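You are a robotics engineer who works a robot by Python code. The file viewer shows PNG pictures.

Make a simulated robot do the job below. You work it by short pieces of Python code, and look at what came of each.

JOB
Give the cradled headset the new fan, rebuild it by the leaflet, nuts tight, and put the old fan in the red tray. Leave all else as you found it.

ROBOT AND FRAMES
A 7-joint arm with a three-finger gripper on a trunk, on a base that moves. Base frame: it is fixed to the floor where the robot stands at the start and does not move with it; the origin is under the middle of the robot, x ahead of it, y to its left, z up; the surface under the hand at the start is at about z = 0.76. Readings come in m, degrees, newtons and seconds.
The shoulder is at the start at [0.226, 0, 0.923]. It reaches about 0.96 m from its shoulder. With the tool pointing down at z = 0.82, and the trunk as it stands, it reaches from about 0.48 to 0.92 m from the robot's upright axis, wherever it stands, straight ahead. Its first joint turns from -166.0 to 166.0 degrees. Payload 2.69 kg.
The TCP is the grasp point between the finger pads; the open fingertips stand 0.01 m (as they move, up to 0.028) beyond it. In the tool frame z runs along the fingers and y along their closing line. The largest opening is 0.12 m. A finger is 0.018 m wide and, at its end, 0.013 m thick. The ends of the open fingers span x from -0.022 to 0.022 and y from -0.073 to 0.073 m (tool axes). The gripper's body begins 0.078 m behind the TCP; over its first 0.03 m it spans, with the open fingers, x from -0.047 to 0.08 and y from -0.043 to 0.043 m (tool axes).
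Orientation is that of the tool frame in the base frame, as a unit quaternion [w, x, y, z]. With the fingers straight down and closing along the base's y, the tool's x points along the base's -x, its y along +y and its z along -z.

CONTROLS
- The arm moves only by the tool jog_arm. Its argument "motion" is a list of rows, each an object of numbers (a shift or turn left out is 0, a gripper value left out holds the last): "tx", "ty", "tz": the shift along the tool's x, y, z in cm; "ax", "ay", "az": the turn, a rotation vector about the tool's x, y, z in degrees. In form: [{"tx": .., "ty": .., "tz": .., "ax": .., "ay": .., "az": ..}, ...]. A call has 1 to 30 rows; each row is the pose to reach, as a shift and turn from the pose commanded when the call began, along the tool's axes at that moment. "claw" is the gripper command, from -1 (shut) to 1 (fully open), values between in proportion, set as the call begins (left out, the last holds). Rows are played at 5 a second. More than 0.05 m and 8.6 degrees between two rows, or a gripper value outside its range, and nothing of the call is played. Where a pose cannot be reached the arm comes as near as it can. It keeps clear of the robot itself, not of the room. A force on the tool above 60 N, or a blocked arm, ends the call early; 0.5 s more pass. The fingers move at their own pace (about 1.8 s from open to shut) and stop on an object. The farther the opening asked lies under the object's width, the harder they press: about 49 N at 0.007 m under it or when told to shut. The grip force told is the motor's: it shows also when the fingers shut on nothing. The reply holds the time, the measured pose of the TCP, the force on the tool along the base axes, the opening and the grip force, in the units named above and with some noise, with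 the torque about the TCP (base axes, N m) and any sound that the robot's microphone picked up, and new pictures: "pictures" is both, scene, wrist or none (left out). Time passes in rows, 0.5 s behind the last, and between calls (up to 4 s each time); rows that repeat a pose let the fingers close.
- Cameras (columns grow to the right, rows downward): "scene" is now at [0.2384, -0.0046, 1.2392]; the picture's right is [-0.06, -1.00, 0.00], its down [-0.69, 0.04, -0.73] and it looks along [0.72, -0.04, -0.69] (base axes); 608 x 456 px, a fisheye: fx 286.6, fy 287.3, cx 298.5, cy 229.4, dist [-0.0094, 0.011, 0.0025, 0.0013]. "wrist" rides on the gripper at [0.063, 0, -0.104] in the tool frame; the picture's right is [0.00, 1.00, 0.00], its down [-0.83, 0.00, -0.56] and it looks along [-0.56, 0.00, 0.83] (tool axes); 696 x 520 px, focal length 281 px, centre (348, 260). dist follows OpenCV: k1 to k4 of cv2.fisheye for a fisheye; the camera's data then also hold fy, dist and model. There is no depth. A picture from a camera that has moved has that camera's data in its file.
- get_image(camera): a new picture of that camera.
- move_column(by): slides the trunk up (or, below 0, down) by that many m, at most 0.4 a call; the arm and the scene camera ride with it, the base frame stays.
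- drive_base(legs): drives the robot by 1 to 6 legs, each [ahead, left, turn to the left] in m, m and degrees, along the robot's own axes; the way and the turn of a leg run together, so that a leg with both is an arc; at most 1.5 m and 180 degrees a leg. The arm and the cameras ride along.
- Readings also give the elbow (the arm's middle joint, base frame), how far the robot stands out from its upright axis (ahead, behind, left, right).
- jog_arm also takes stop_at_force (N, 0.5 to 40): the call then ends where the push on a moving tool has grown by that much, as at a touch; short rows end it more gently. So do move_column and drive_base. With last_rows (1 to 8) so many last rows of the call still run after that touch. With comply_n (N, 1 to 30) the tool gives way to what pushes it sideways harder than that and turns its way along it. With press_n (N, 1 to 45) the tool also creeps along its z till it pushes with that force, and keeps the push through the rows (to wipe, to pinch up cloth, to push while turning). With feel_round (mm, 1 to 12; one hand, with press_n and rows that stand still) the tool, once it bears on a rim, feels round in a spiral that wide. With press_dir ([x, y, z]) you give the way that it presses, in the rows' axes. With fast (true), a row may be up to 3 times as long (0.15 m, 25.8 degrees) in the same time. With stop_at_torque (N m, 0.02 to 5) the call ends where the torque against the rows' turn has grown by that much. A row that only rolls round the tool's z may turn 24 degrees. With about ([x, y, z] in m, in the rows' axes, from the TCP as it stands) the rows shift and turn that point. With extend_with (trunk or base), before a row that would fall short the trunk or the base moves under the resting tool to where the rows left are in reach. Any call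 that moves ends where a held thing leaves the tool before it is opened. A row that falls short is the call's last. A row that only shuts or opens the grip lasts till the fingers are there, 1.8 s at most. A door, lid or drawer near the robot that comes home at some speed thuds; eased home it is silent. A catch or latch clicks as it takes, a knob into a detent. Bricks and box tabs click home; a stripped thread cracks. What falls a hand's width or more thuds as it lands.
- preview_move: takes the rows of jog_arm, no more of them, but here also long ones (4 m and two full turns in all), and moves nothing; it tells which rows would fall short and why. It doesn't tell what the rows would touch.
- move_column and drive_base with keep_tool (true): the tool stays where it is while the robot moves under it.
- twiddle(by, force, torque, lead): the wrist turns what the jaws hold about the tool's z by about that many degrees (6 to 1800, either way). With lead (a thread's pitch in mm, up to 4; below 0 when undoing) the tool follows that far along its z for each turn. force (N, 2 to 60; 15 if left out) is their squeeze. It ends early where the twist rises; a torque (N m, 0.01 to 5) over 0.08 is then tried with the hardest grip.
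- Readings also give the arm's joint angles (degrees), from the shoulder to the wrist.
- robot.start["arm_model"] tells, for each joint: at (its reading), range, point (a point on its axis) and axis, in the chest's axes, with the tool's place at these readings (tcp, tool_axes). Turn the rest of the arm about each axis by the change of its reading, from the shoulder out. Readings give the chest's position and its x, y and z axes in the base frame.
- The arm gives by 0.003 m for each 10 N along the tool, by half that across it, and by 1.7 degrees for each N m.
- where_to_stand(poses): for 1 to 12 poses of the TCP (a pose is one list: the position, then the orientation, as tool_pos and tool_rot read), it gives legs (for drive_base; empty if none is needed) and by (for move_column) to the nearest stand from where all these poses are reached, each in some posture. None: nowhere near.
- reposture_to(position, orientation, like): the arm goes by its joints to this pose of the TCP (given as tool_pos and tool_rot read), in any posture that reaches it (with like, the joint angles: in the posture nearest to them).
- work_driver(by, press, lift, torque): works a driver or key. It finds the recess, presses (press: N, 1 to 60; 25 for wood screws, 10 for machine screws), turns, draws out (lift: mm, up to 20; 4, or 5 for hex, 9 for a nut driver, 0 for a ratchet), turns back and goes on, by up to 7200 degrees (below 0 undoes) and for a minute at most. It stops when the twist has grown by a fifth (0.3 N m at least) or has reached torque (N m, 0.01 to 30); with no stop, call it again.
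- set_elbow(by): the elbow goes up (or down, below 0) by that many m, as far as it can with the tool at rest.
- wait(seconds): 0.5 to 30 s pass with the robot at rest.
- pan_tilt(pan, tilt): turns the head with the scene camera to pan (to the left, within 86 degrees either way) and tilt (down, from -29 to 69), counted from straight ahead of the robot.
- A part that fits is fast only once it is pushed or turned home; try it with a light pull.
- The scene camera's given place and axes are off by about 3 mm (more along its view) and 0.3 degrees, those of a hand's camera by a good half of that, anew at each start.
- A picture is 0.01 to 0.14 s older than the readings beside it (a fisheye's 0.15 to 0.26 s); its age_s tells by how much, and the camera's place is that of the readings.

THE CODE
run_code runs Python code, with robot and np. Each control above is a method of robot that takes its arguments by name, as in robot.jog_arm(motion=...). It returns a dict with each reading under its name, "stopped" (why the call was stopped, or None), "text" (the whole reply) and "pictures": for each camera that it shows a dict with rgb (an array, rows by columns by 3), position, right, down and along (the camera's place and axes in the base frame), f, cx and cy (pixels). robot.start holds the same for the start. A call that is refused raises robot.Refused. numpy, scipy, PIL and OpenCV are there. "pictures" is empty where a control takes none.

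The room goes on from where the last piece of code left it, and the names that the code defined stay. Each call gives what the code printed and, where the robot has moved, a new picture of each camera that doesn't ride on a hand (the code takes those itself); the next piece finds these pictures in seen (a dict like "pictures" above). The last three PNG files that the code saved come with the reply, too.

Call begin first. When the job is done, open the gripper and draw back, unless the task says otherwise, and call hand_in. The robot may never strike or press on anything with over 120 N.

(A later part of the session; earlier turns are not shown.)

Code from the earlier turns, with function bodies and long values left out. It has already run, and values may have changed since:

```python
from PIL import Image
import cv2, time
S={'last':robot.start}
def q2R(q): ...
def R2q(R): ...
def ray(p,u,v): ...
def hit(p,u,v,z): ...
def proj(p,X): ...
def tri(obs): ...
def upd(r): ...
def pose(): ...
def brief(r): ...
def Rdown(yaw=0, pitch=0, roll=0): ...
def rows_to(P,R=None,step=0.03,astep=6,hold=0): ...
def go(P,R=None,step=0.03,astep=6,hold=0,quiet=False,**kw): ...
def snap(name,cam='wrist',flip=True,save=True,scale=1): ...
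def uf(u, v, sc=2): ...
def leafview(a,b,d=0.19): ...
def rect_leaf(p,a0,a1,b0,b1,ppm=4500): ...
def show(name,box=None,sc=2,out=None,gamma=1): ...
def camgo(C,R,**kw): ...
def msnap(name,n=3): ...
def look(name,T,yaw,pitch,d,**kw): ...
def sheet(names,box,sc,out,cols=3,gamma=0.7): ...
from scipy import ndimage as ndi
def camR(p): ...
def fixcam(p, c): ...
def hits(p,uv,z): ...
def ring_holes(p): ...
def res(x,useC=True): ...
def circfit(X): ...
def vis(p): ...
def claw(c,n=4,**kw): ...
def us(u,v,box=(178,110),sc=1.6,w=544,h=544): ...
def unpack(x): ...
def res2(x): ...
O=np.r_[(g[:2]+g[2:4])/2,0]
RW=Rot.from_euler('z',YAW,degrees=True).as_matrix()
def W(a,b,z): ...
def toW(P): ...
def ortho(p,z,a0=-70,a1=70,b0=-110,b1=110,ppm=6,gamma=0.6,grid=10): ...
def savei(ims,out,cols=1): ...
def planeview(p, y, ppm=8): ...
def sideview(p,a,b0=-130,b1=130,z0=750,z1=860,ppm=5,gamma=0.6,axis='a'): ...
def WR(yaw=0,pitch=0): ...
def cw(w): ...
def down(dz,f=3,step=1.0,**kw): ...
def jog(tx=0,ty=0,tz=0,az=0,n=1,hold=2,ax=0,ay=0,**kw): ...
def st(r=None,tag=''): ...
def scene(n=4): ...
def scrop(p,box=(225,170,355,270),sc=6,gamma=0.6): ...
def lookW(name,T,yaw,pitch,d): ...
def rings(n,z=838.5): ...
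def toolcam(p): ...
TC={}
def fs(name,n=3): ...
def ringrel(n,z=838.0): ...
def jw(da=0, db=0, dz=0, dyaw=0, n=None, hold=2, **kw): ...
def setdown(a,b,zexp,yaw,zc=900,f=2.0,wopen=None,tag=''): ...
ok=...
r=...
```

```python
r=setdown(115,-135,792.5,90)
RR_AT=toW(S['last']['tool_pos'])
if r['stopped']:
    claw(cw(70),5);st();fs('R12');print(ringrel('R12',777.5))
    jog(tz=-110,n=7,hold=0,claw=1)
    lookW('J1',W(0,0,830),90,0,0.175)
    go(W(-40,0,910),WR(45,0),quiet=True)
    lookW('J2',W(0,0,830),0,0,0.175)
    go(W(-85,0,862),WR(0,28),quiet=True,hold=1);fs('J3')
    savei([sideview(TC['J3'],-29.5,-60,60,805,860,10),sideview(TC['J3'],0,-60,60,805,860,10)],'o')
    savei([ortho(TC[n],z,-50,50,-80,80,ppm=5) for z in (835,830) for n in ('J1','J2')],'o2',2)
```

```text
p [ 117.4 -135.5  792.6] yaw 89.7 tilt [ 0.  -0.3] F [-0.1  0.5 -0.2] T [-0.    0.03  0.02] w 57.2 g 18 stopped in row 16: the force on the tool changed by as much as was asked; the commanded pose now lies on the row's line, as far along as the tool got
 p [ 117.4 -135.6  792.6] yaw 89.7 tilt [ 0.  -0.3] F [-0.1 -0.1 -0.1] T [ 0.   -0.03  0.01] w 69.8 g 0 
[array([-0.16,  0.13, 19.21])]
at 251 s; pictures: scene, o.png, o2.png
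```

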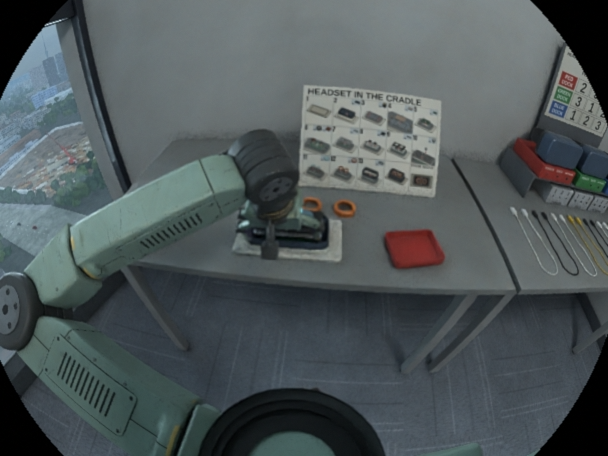

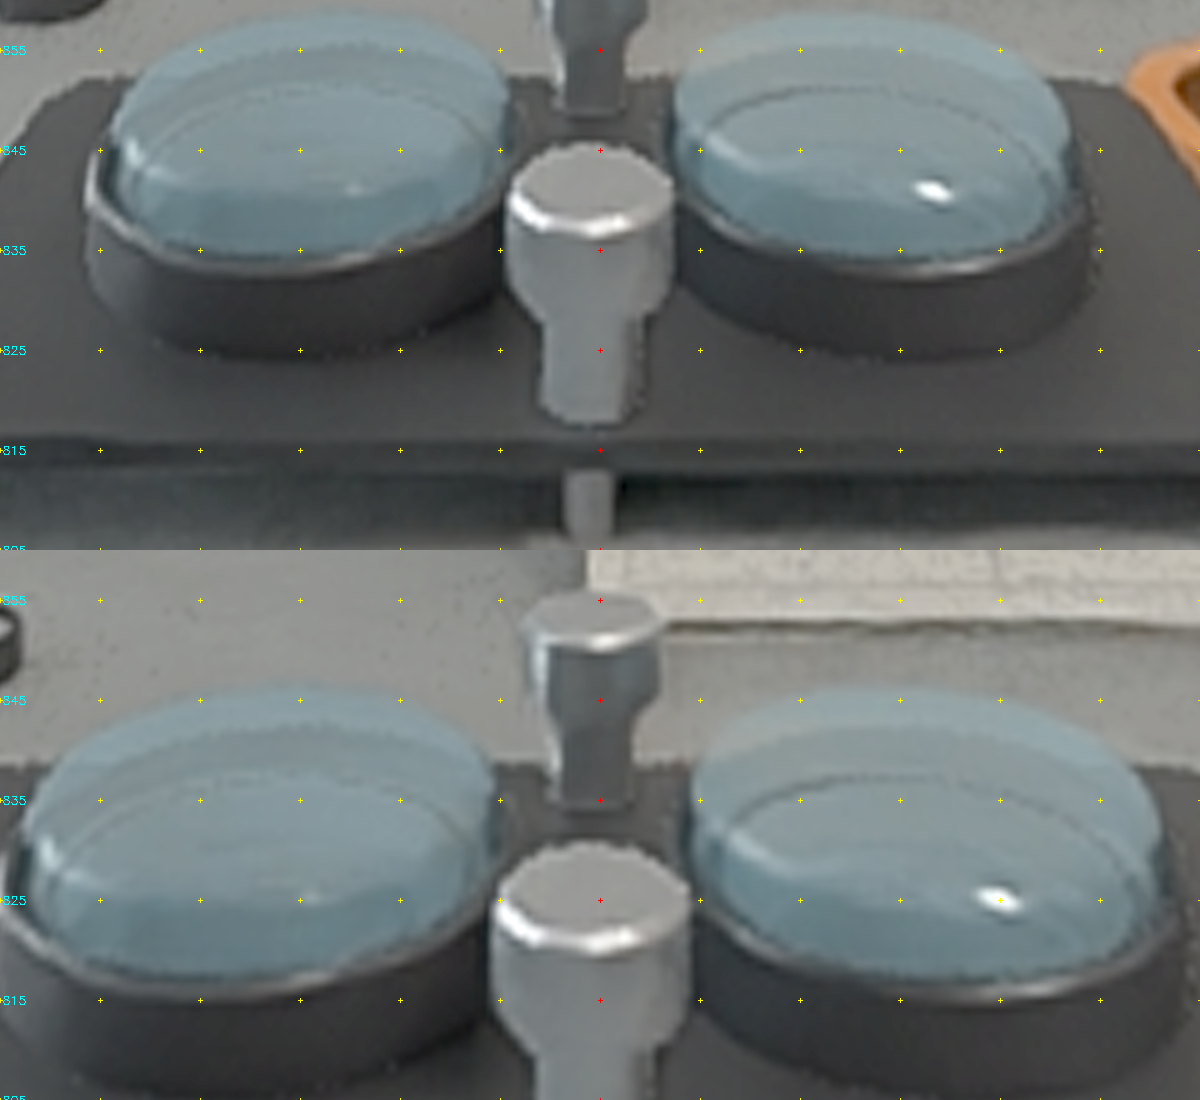

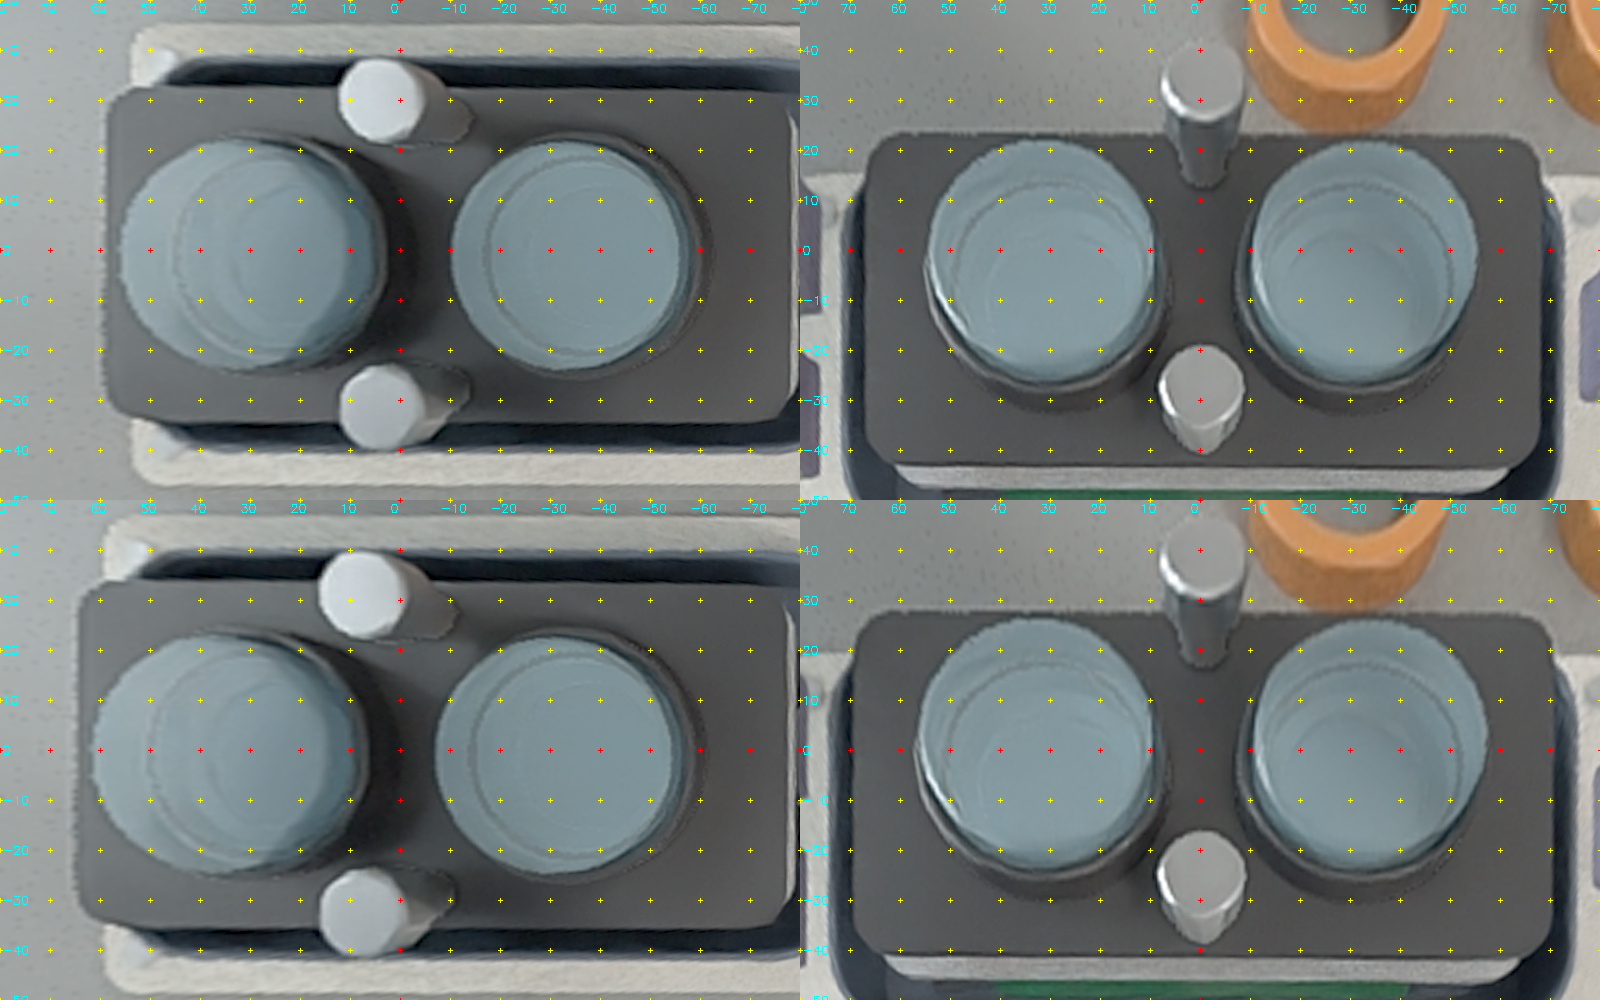

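```python
go(W(-60,0,910),WR(30,10),quiet=True,claw=cw(6))
go(W(-30,0,890),WR(90),quiet=True)
zs=[]
go(W(-30,0,874),WR(90),quiet=True,hold=2);st()
for i in range(3):
    r=down(9,2,0.4);st();zs.append(toW(r['tool_pos'])[2])
    jog(tz=-4)
print(zs)
fs('K1');show('K1',(248,180,448,380),5,gamma=0.6)
jog(tz=-25,n=3)
```

```text
p [-30.2  -0.3 872.7] yaw 90.1 tilt [-0.  -0.4] F [ 0.7  0.6 -0.2] T [-0.03 -0.    0.  ] w 5.8 g 0 
 p [-31.    0.3 865.7] yaw 90.3 tilt [ 0.  -0.5] F [ 0.1 -0.2  0. ] T [-0.01 -0.02  0.01] w 5.8 g 0 
 p [-29.7  -1.6 866.8] yaw 90.2 tilt [ 0.  -0.3] F [ 0.6  0.3 -0.5] T [ 0.02 -0.01  0.  ] w 5.8 g 0 stopped in row 11: the force on the tool changed by as much as was asked; the commanded pose now lies on the row's line, as far along as the tool got
 p [-30.8  -1.1 865.5] yaw 90.1 tilt [-0.  -0.4] F [ 0.1 -0.1  0.1] T [-0.01 -0.02  0.  ] w 5.8 g 0 stopped in row 12: the force on the tool changed by as much as was asked; the commanded pose now lies on the row's line, as far along as the tool got
[np.float64(865.7), np.float64(866.8000000000001), np.float64(865.5)]
at 270 s; pictures: scene, K1.png
```

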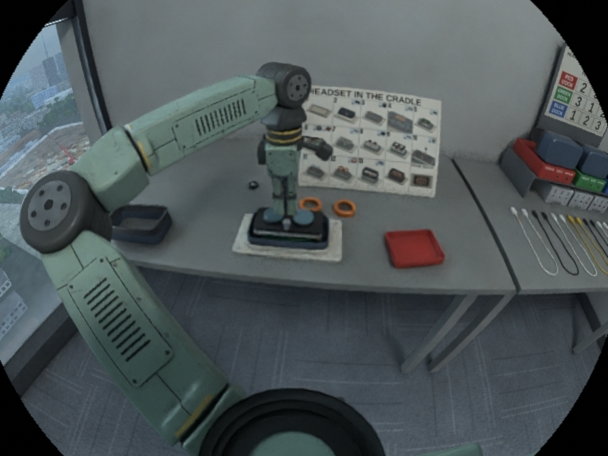

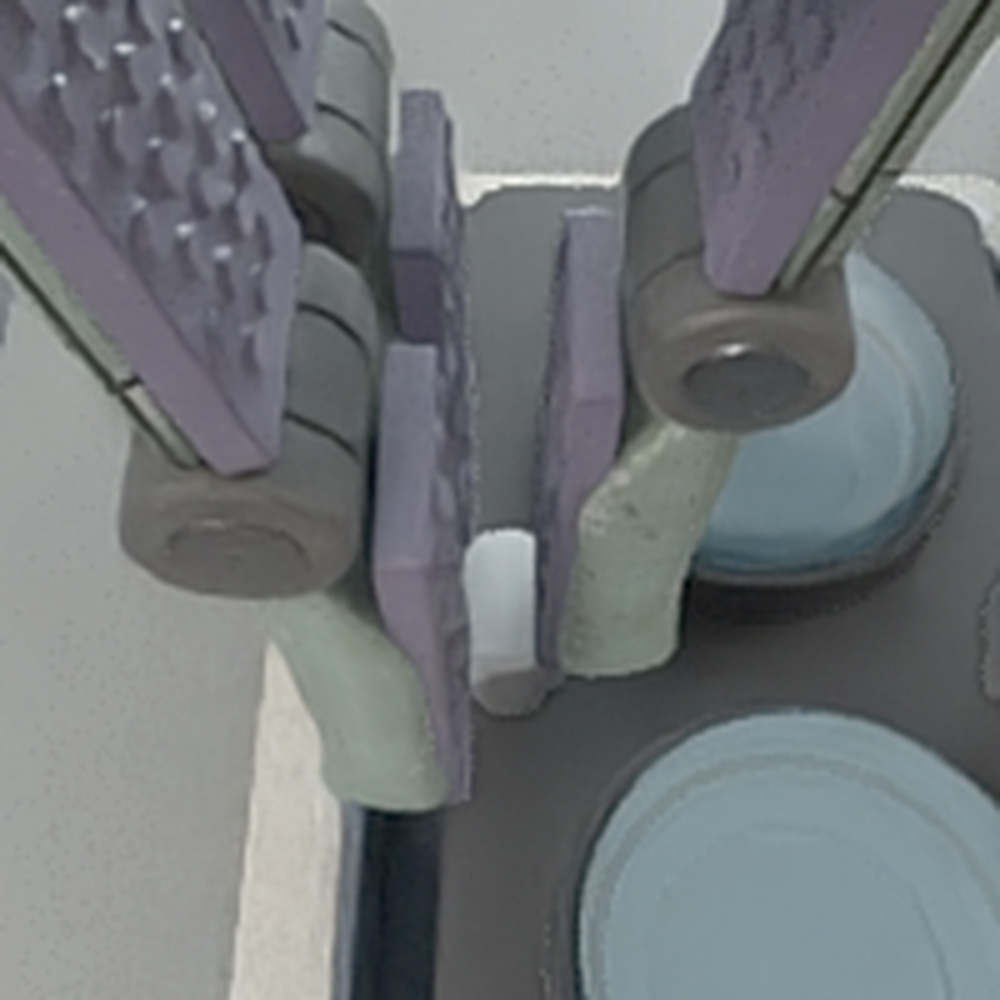

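```python
from scipy.optimize import minimize
def Wn(L): return O+np.atleast_2d(L)@RW.T/1000
def circ(a,b,z,r,t0=0,t1=360,n=None):
    n=n or max(12,int(abs(t1-t0)/360*r*5))
    t=np.radians(np.linspace(t0,t1,n,endpoint=abs(t1-t0)<360))
    return np.c_[a+r*np.cos(t),b+r*np.sin(t),np.full(n,z),-np.sin(t),np.cos(t),np.zeros(n)]
def seg(p,q,n=None):
    p=np.array(p,float);q=np.array(q,float);L=np.linalg.norm(q-p);n=n or max(4,int(L/1.5))
    return np.c_[np.linspace(p,q,n),np.tile((q-p)/L,(n,1))]
def xform(M,x,piv=(0,0)):
    M=M.copy();yaw=x[2] if len(x)>2 else 0
    c,s=np.cos(np.radians(yaw)),np.sin(np.radians(yaw));R=np.array([[c,-s],[s,c]])
    M[:,:2]=(M[:,:2]-piv)@R.T+piv+x[:2];M[:,3:5]=M[:,3:5]@R.T
    if len(x)>3: M[:,2]+=x[3]
    return M
def grads(p,sig):
    a=np.sqrt(p['rgb'].astype(float)+4)
    return [ndi.gaussian_filter(a,(sig,sig,0),order=o) for o in ((0,1,0),(1,0,0))]
def escore(p,G,M,cap=0.6):
    uv=proj(p,Wn(M[:,:3]));t=proj(p,Wn(M[:,:3]+0.2*M[:,3:]))-uv;t/=np.linalg.norm(t,axis=1)[:,None]+1e-9
    g=np.stack([-t[:,1]*ndi.map_coordinates(G[0][...,c],uv.T[::-1],order=1)+t[:,0]*ndi.map_coordinates(G[1][...,c],uv.T[::-1],order=1) for c in range(3)],1)
    m=np.linalg.norm(g,axis=1);return np.mean(np.log1p(m/cap*3))
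def efit(p,M,rng=3,dof=2,piv=(0,0),x0=None):
    G=grads(p,1.0);x0=np.zeros(dof) if x0 is None else np.array(x0,float)
    g=np.arange(-rng,rng+.01,0.5)
    best=max(((escore(p,G,xform(M,x0+np.r_[i,j,np.zeros(dof-2)],piv)),i,j) for i in g for j in g))
    x=x0+np.r_[best[1],best[2],np.zeros(dof-2)];G=grads(p,0.8)
    o=minimize(lambda x:-escore(p,G,xform(M,x,piv)),x,method='Nelder-Mead',options=dict(initial_simplex=np.vstack([x,x+0.3*np.eye(dof)]),xatol=0.01,fatol=1e-5))
    return o.x,-o.fun
def over(p,Ms,box=(228,170,468,410),sc=4,gamma=0.6,cols=((255,0,0),(0,255,0),(255,255,0),(0,255,255),(255,0,255))):
    a=(255*(p['rgb']/255.)**gamma).astype(np.uint8)
    im=Image.fromarray(a).rotate(180).crop(box);im=np.array(im.resize((int(im.width*sc),int(im.height*sc)),Image.LANCZOS))
    for i,M in enumerate(Ms):
        uv=proj(p,Wn(M[:,:3]))
        for u,v in uv: cv2.circle(im,(int(round((696-u-0.5-box[0])*sc-0.5)),int(round((520-v-0.5-box[1])*sc-0.5))),1,cols[i%len(cols)],-1)
    return im
def tcpW(p=None): return toW(S['last']['tool_pos'] if p is None else p['tp'])
def camdir(p,a,b):
    c=toW(p['position']);return np.degrees(np.arctan2(b-c[1],a-c[0]))   # direction away from the camera
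def lensM(p,a,b,z=834.7):
    t=camdir(p,a,b);return circ(a,b,z,22.7,t-110,t+110)
go(W(-0.5,32.7,880),WR(78),quiet=True,claw=cw(58))
go(W(-0.5,32.7,864),WR(78),quiet=True,hold=2);st()
p=fs('M1');M=lensM(p,0,32.7);x,s=efit(p,M);print(x,s,np.array([0,32.7])+x-tcpW()[:2])
savei([over(p,[xform(M,x),xform(circ(0,32.7,829,25.5),x),xform(np.r_[circ(29.5,0,840.5,7.6),circ(-29.5,0,840.5,7.6)],x)],sc=5)],'o')
```

```text
p [ -2.1  32.5 862. ] yaw 77.6 tilt [0.1 0.1] F [-0.1  0.1 -0.2] T [-0.01  0.02  0.  ] w 57.5 g 0 
[-0.3408 -0.183 ] 2.2900116515083395 [1.719  0.0893]
at 273 s; pictures: scene, o.png
```

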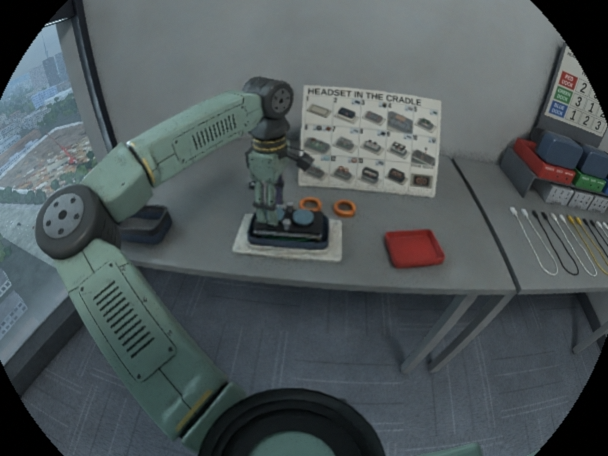

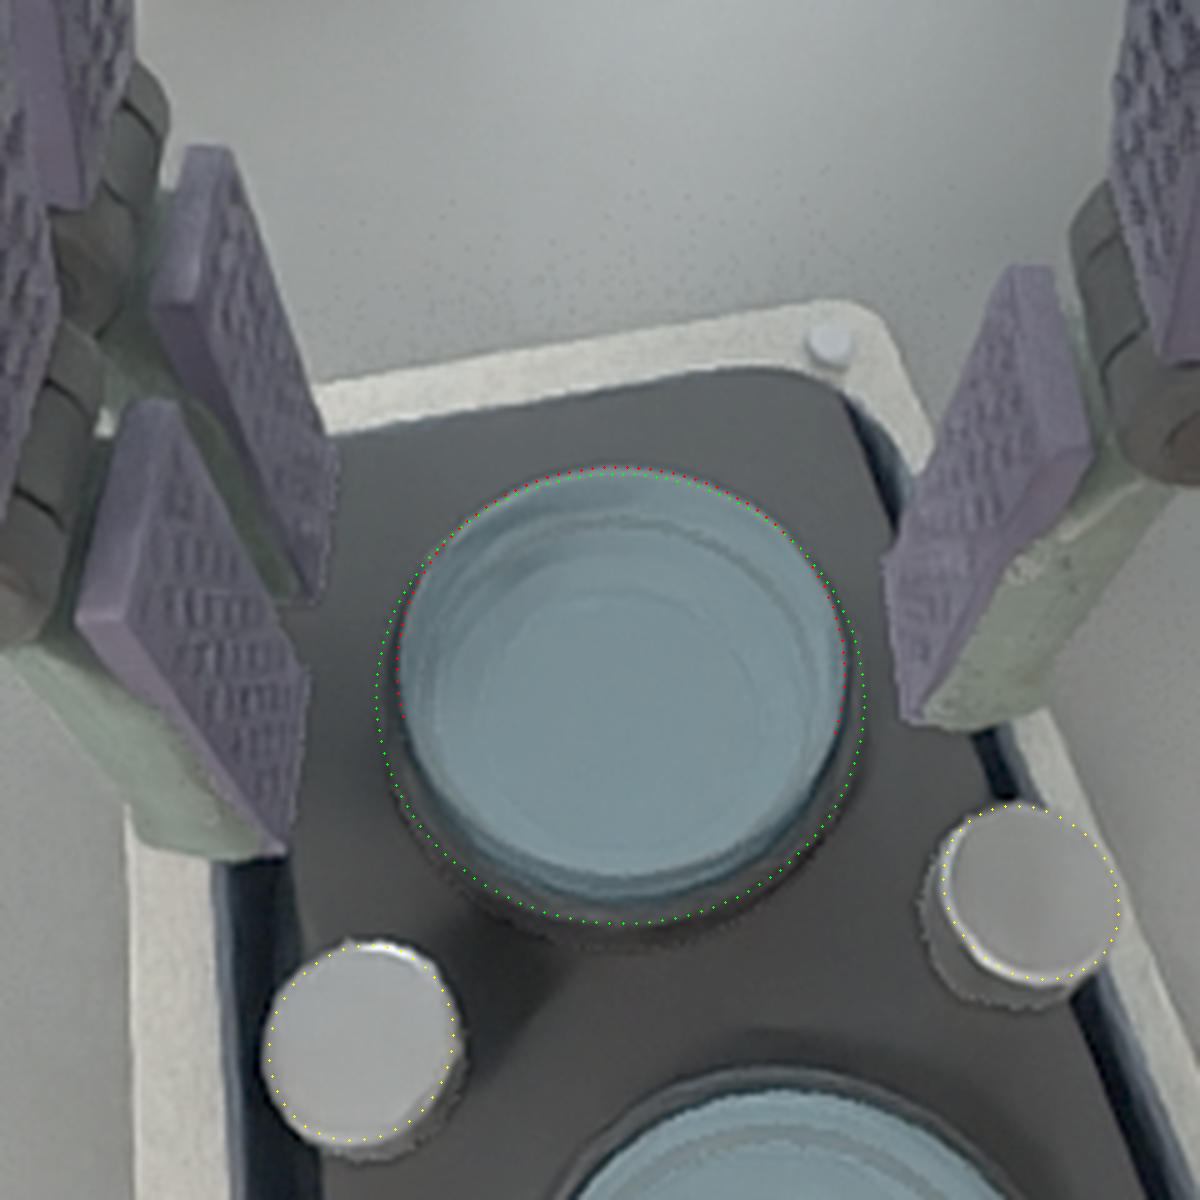

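```python
def servo(meas,z=None,tol=0.35,ztol=0.7,it=5,gain=0.9,name='SV',off=(0,0),**kw):
    for i in range(it):
        p=fs(name,2);rel=np.array(meas(p))-off;dz=0 if z is None else z-tcpW()[2]
        print('  rel',np.round(rel,2),'z %.1f'%tcpW()[2],'F',np.round(S['last'].get('mean force'),1))
        if (np.abs(rel).max()<tol and abs(dz)<ztol) or i==it-1: return p
        r=jw(rel[0]*gain,rel[1]*gain,dz*0.9 if abs(dz)>=ztol else 0,**kw)
        if r['stopped']: st();return fs(name,2)
def lensmeas(a,b,z=834.7):
    def f(p):
        x,s=efit(p,lensM(p,a,b,z));return np.array([a,b])+x-tcpW(p)[:2]
    return f
jw(1.5,0,-5)
p=servo(lensmeas(0,32.7),855.5,stop_at_force=4)
claw(cw(43),6);st()
p=fs('M2');print(lensmeas(0,32.7)(p));LENS_GRIP=tcpW()
savei([over(p,[],sc=4)],'o')
```

```text
rel [-0.27  0.87] z 857.7 F [-0.1 -0.2  0.2]
  rel [-0.42 -0.1 ] z 854.4 F [-0.3 -0.3 -0.4]
  rel [-0.22  0.73] z 856.6 F [-0.  -0.1  0.1]
  rel [ 0.78 -0.42] z 856.2 F [ 0.2 -0.   0.1]
  rel [-0.17 -0.17] z 856.6 F [-0.3 -0.2  0. ]
 p [ -1.1  35.  856.6] yaw 77.6 tilt [0.1 0.1] F [ 0.1  0.1 -0. ] T [ 0.02 -0.02 -0.01] w 44.9 g 9 
[-0.1269 -0.1581]
at 281 s; pictures: scene, o.png
```

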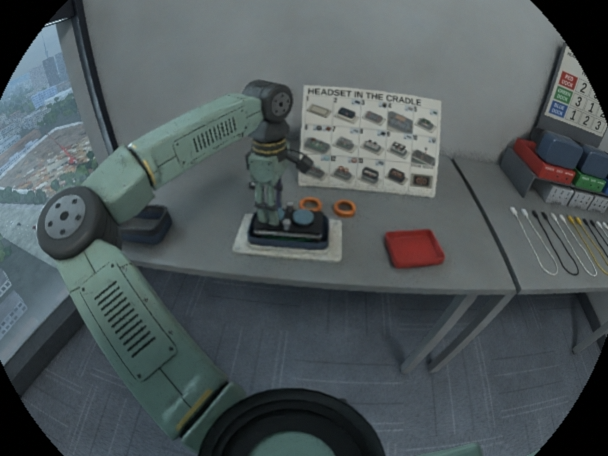

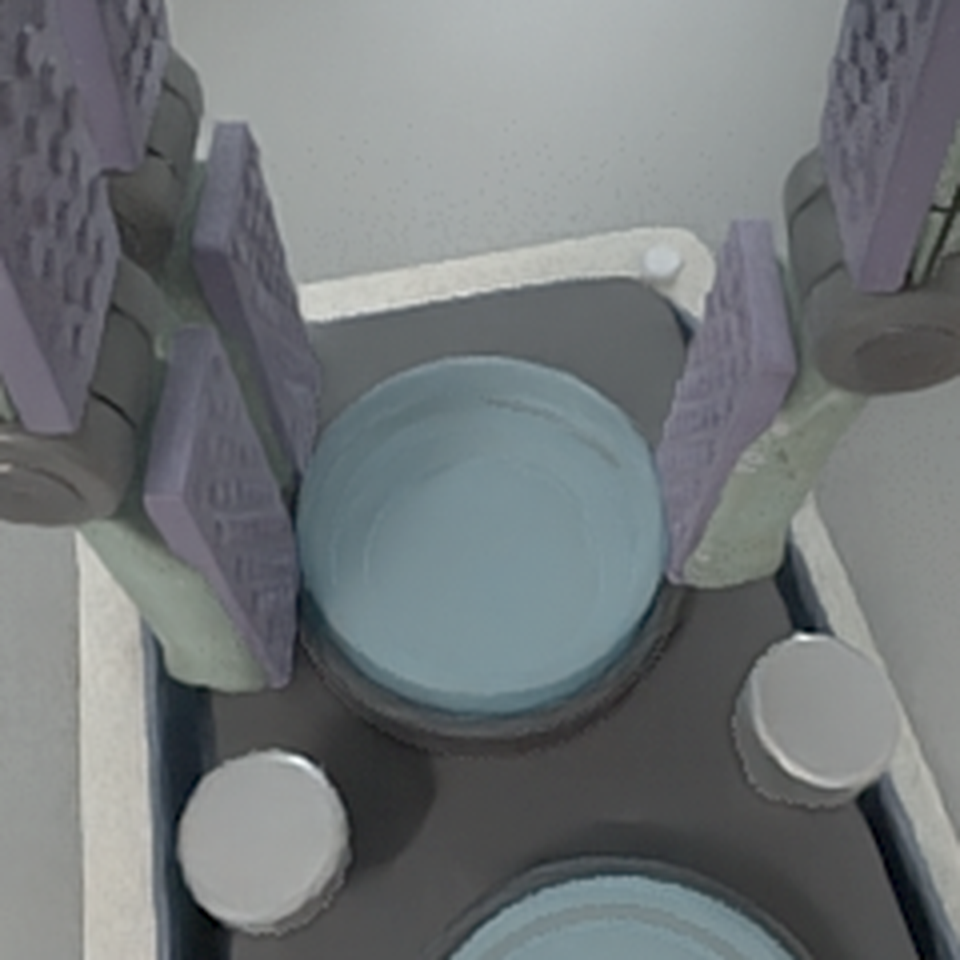

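```python
r=jog(tz=-8,n=8,hold=2,stop_at_force=3);st()
fs('M3')
r=jog(tz=-35,n=6,hold=2);st()
fs('M4')
sheet(['M3','M4'],(228,170,468,440),3.4,'sh',gamma=0.6)
```

```text
p [ -0.1  34.9 864.2] yaw 77.6 tilt [0.1 0.1] F [ 0.1  0.2 -0.2] T [ 0.03 -0.04  0.  ] w 44.9 g 9 
 p [  1.1  35.7 899.1] yaw 77.6 tilt [0.1 0.1] F [-0.2 -0.1  0. ] T [ 0.01 -0.02 -0.01] w 44.9 g 9
at 286 s; pictures: scene, sh.png
```

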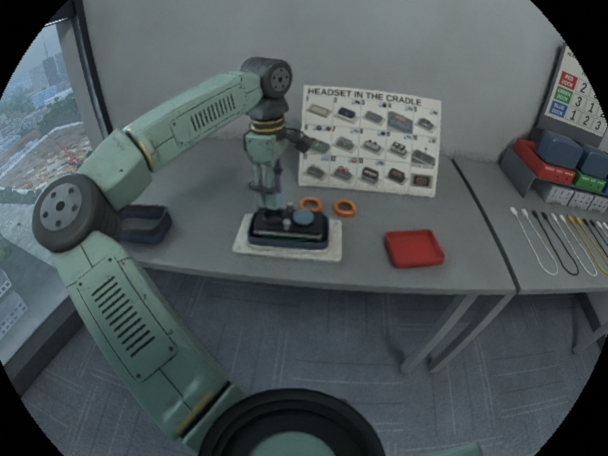

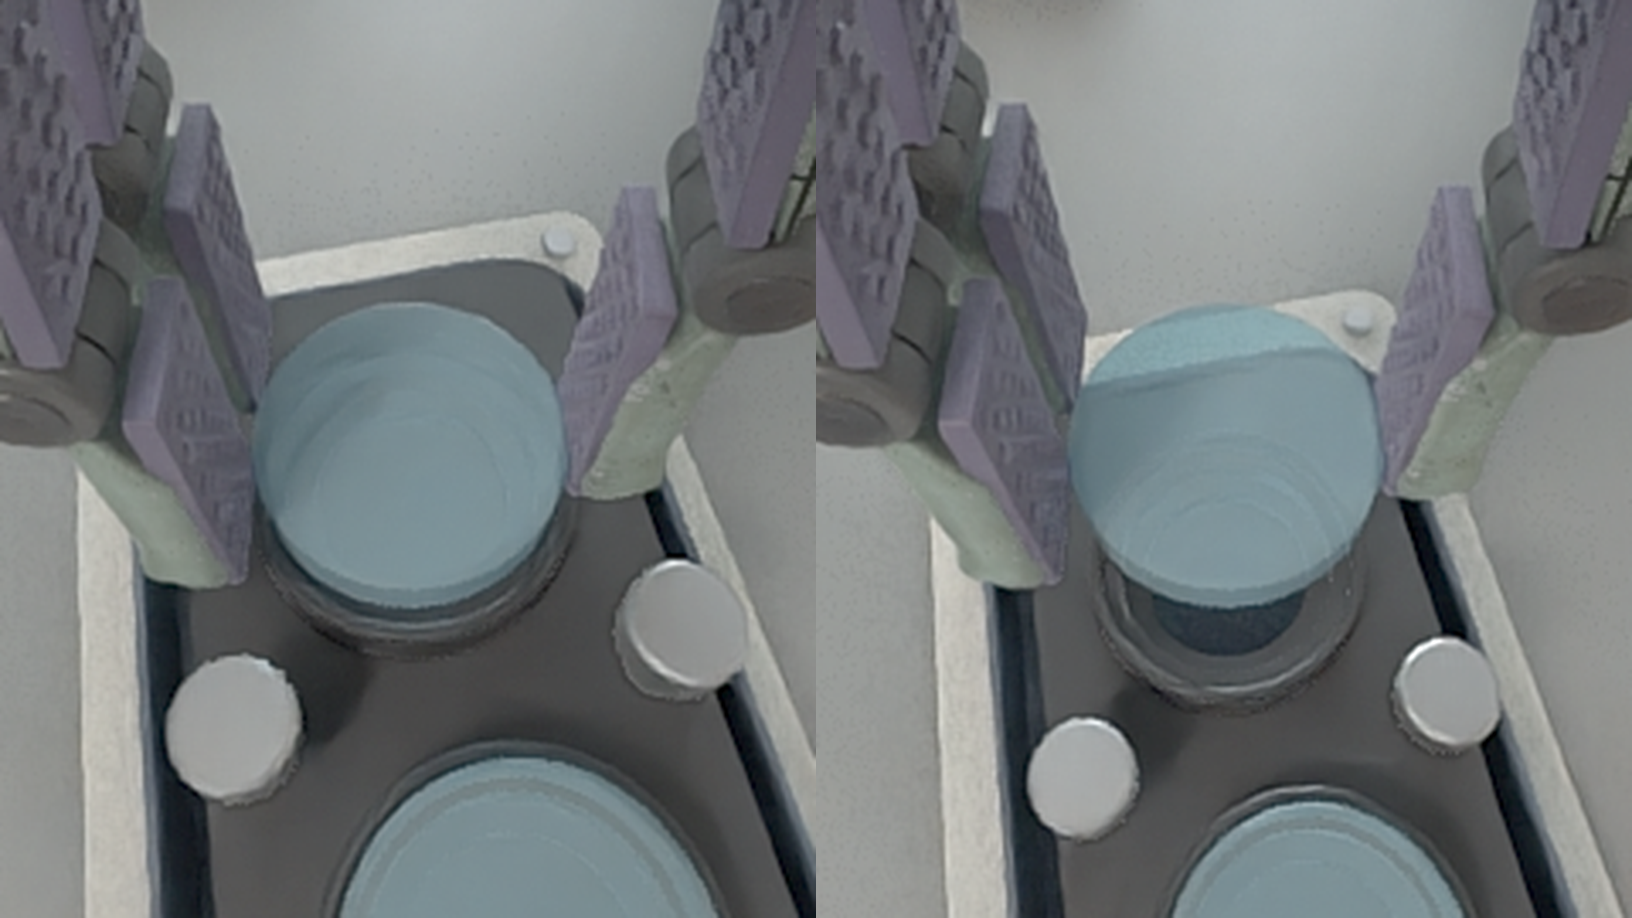

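```python
r=setdown(112,45,793,78,f=1.8)
LL_AT=tcpW()
assert r['stopped']
claw(cw(58),5);st();fs('M5')
jog(tz=-100,n=7,hold=0)
go(W(-0.5,-32.7,890),WR(102),quiet=True)
go(W(-0.5,-32.7,864),WR(102),quiet=True,hold=2);st()
p=servo(lensmeas(0,-32.7),None,tol=0.6,it=3)
jw(0,0,856-tcpW()[2],stop_at_force=4)
p=servo(lensmeas(0,-32.7),855.8,tol=0.5,ztol=1.2,stop_at_force=4)
claw(cw(43),6);st()
p=fs('M6');print(lensmeas(0,-32.7)(p));LENS_GRIP2=tcpW()
sheet(['M5','M6'],(228,170,468,440),3.4,'sh',gamma=0.6)
```

```text
p [111.1  45.5 792. ] yaw 78.0 tilt [-0.1 -0.1] F [-0.4 -0.1 -0.1] T [ 0.03 -0.01 -0.01] w 44.9 g 9 stopped in row 13: the force on the tool changed by as much as was asked; the commanded pose now lies on the row's line, as far along as the tool got
 p [111.6  45.5 792.2] yaw 78.2 tilt [ 0.1 -0.1] F [ 0.9 -0.1  0.3] T [-0.03 -0.01  0.03] w 58.4 g 0 
 p [ -2.2 -34.5 863.8] yaw 102.0 tilt [-0.  -0.3] F [ 0.1 -0.1 -1. ] T [0.   0.   0.01] w 58.4 g 0 
  rel [0.51 0.44] z 864.1 F [ 0.  -0.1  0.5]
  rel [-0.38  0.25] z 854.9 F [0.1 0.1 0.4]
 p [  0.1 -32.5 855.8] yaw 102.0 tilt [-0.  -0.3] F [0.1 0.1 2. ] T [ 0.    0.03 -0.02] w 44.6 g 13 
[0.1243 0.3993]
at 303 s; pictures: scene, sh.png
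```

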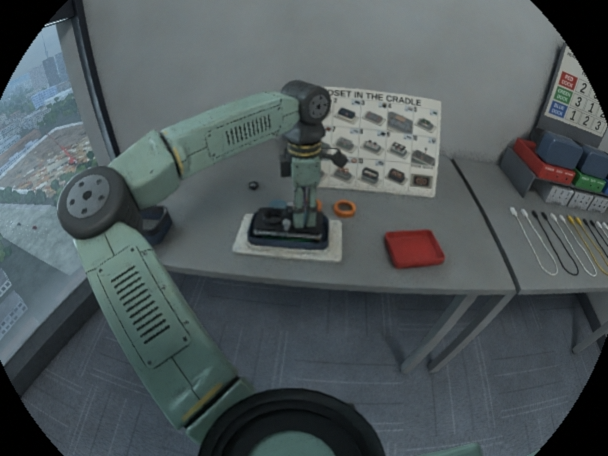

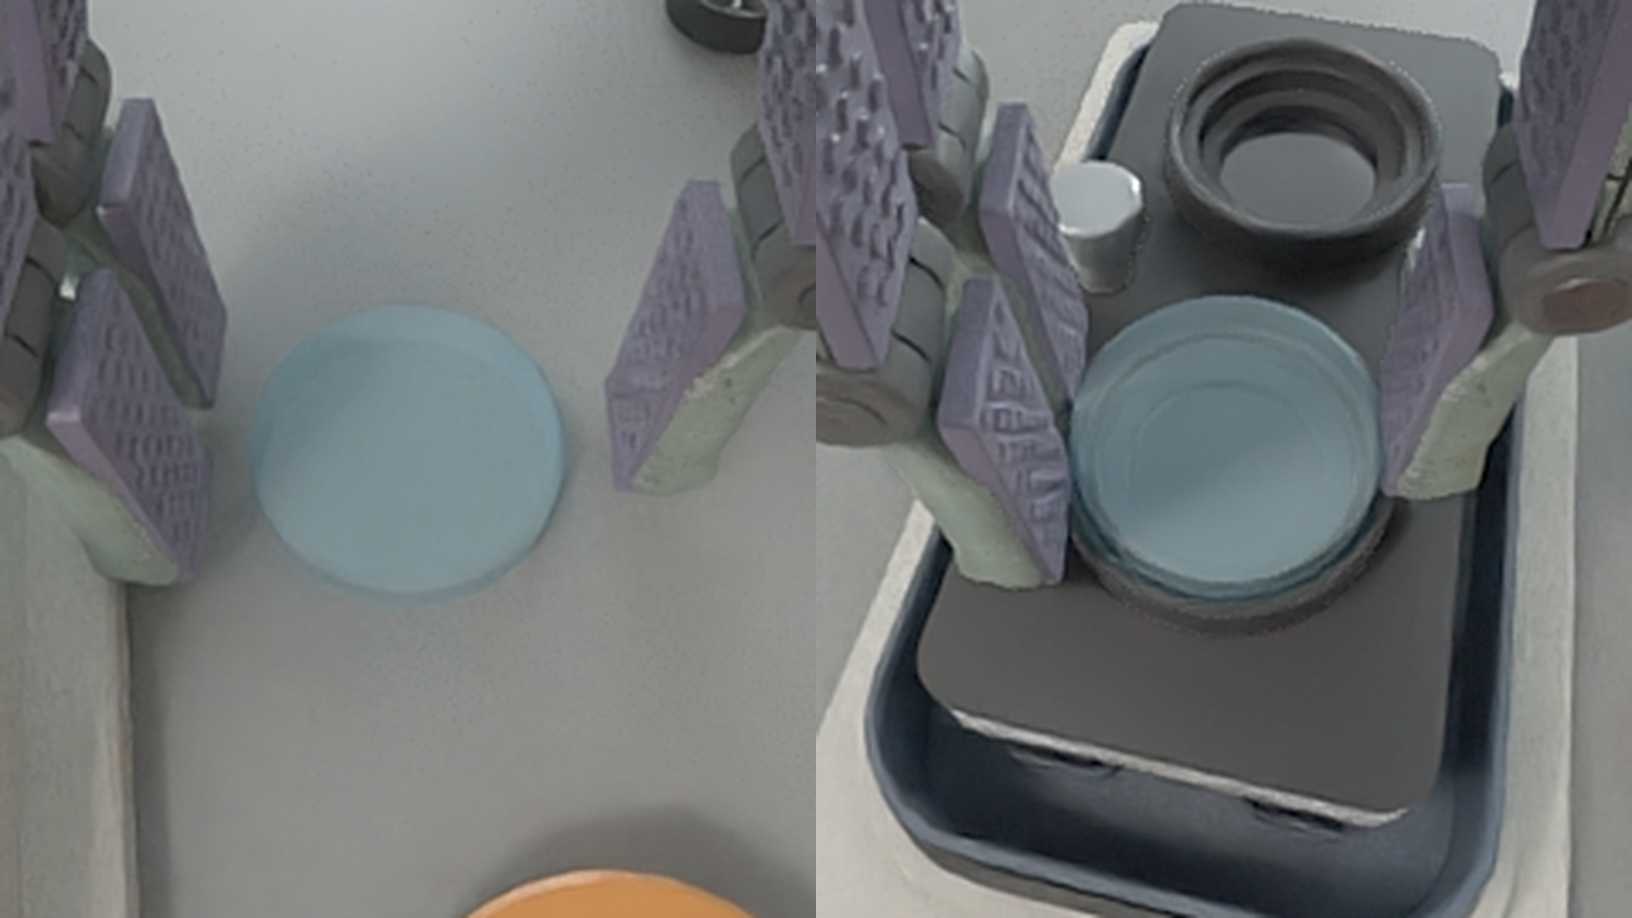

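```python
r=jog(tz=-9,n=8,hold=2,stop_at_force=4);st()
r=jog(tz=-35,n=6,hold=1);st()
r=setdown(118,-225,792,90,f=1.8)
LR_AT=tcpW()
assert r['stopped']
claw(cw(58),5);st();fs('M7')
jog(tz=-110,n=7,hold=0)
go(W(0,-60,900),WR(90),quiet=True,claw=1)
lookW('N1',W(0,0,825),90,0,0.175)
lookW('N2',W(0,0,825),135,0,0.175)
lookW('N3',W(0,0,825),180,0,0.175)
print(S['last']['joint angles'])
savei([ortho(TC[n],z,-50,50,-80,80,ppm=5) for z in (829,819.5) for n in ('N1','N3')],'o2',2)
sheet(['M7','N2'],(198,130,498,420),2.6,'sh',gamma=0.6)
```

```text
p [ -1.4 -32.3 862.1] yaw 102.0 tilt [-0.  -0.3] F [-0.1 -0.2 -0.2] T [ 0.01 -0.01  0.02] w 44.6 g 14 
 p [ -0.7 -32.8 898.5] yaw 102.0 tilt [-0.  -0.3] F [-0.4  0.1 -0.3] T [ 0.   -0.01 -0.01] w 44.6 g 13 
 p [ 118.5 -225.3  792.1] yaw 90.0 tilt [0.2 0. ] F [-0.   0.8  0.4] T [0.02 0.01 0.  ] w 44.6 g 13 stopped in row 16: the force on the tool changed by as much as was asked; the commanded pose now lies on the row's line, as far along as the tool got
 p [ 118.5 -225.3  792. ] yaw 90.0 tilt [0.2 0. ] F [-0.1 -0.   0. ] T [ 0.02  0.   -0.02] w 58.6 g 0 
[-46.5, 111.7, 85.1, 90.8, 68.3, 94.2, -36.7]
at 327 s; pictures: scene, o2.png, sh.png
```

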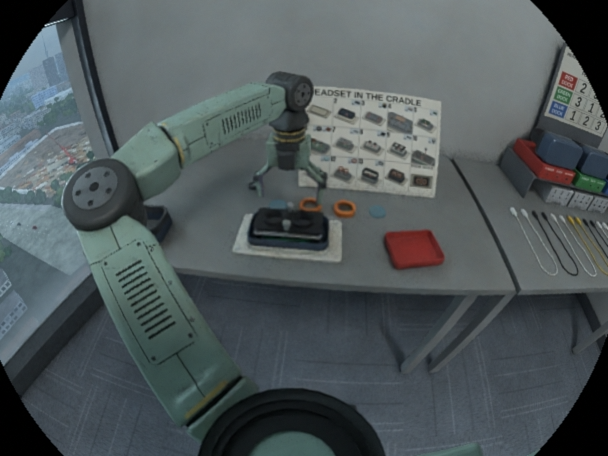

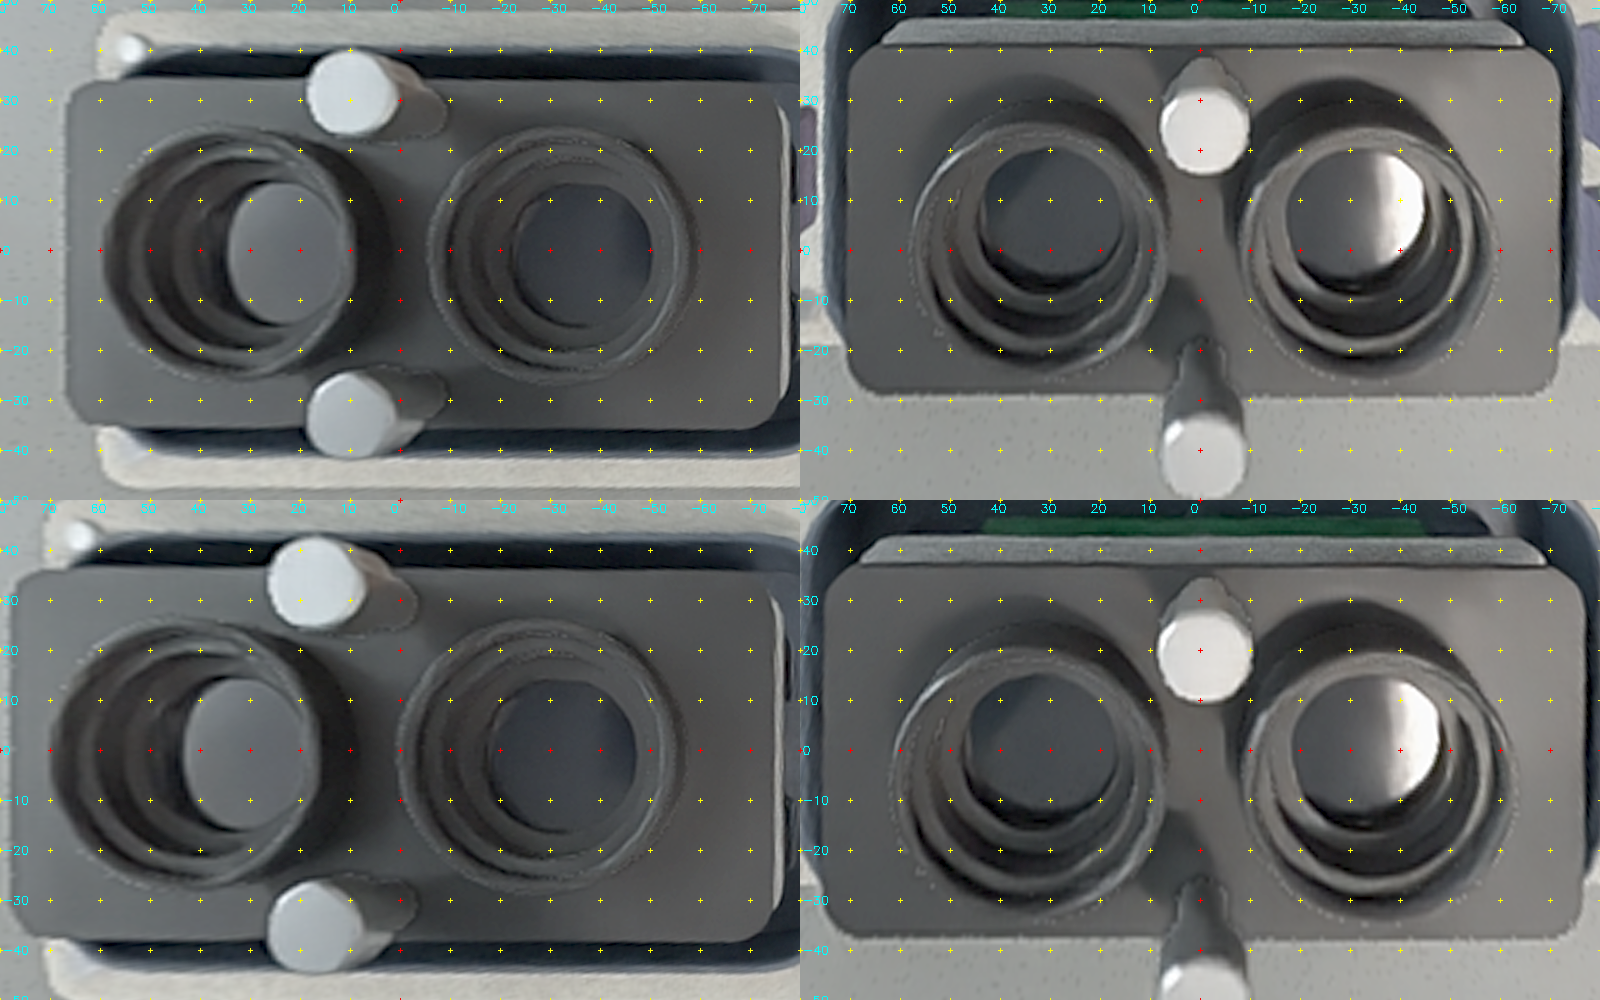

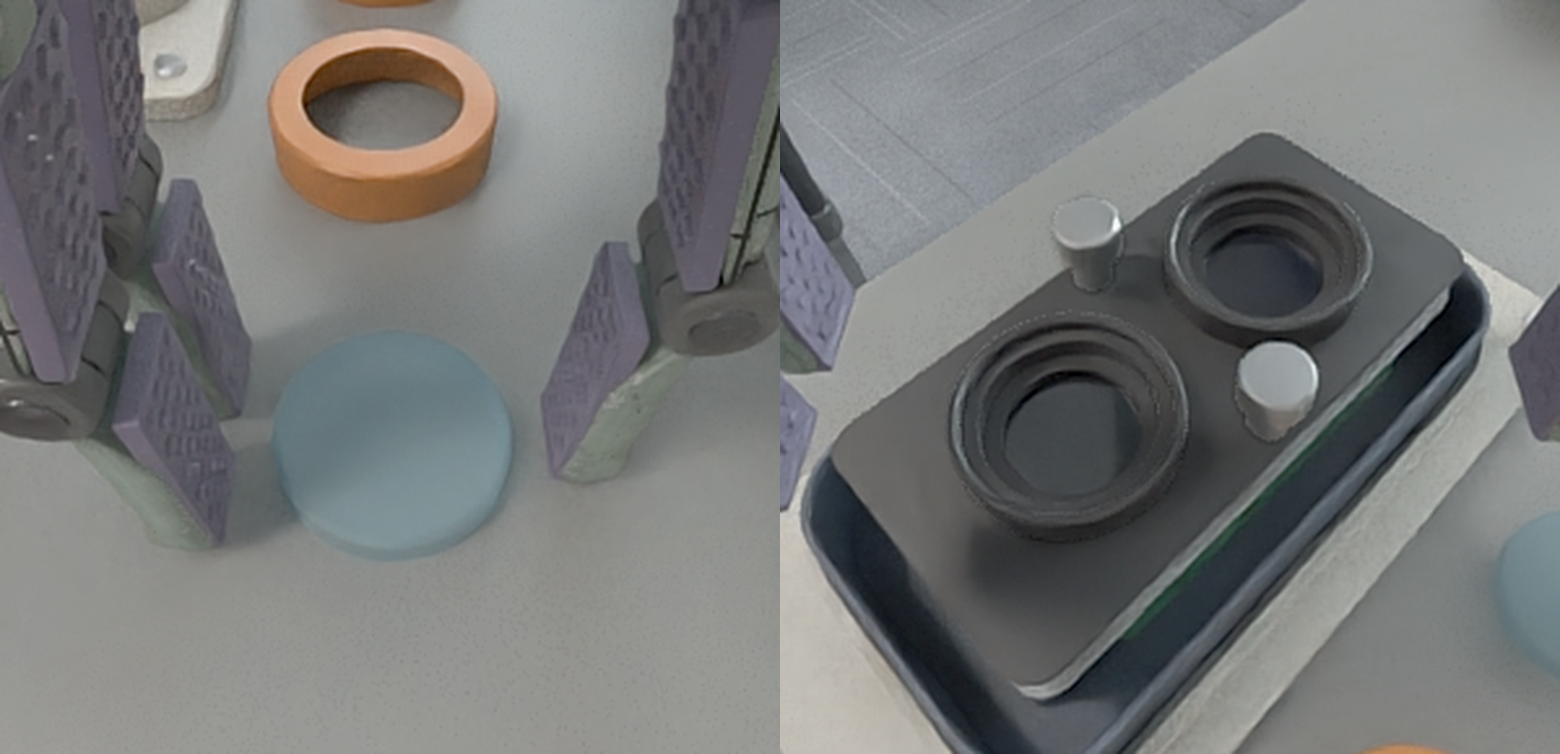

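```python
def nutM(p,a,b,z=840.5):
    t=camdir(p,a,b)
    return np.r_[circ(a,b,z-0.3,7.9,t-100,t+100,n=30),circ(a,b,z,7.5,t+110,t+250,n=14)]
def nutmeas(a,b,z=840.5,rng=3):
    def f(p):
        x,s=efit(p,nutM(p,a,b,z),rng=rng);S['fit']=xform(nutM(p,a,b,z),x);return np.array([a,b])+x-tcpW(p)[:2]
    return f
go(W(-30,0,890),WR(90),quiet=True,claw=cw(30))
go(W(-30,0,870),WR(90),quiet=True,hold=2);st()
p=servo(nutmeas(-30,0),None,tol=0.6,it=3)
jw(0,0,858.3-tcpW()[2],stop_at_force=4)
p=servo(nutmeas(-30,0),858.3,tol=0.4,ztol=1.1,stop_at_force=4)
im1=over(p,[S['fit']],box=(268,210,428,370),sc=5)
claw(cw(13),6);st()
p=fs('P1');print(nutmeas(-30,0)(p))
savei([im1,over(p,[S['fit']],box=(268,210,428,370),sc=5)],'o',2)
```

```text
p [-29.5   0.5 871.3] yaw 90.0 tilt [-0.   0.3] F [ 0.3  0.1 -0.4] T [ 0.01  0.   -0.01] w 29.7 g 0 
  rel [-0.98  0.27] z 871.1 F [ 0.1 -0.4  0.4]
  rel [-0.99  0.34] z 871.2 F [-0.1 -0.1 -0.2]
  rel [-0.04  0.43] z 871.2 F [-0.3 -0.2  0.5]
  rel [0.07 0.61] z 858.8 F [ 0.   0.2 -0.3]
  rel [0.06 0.61] z 858.8 F [-0.5  0.   0.1]
  rel [-0.02 -1.04] z 857.9 F [ 0.  -0.2  0.1]
  rel [0.14 0.13] z 858.1 F [-0.1 -0.3 -0.2]
 p [-29.2  -0.3 857.5] yaw 90.1 tilt [-0.1  0.2] F [ 0.5 -0.2 -0. ] T [-0.04 -0.01 -0.01] w 14.7 g 8 
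[-0.4244 -0.2242]
at 342 s; pictures: scene, o.png
```

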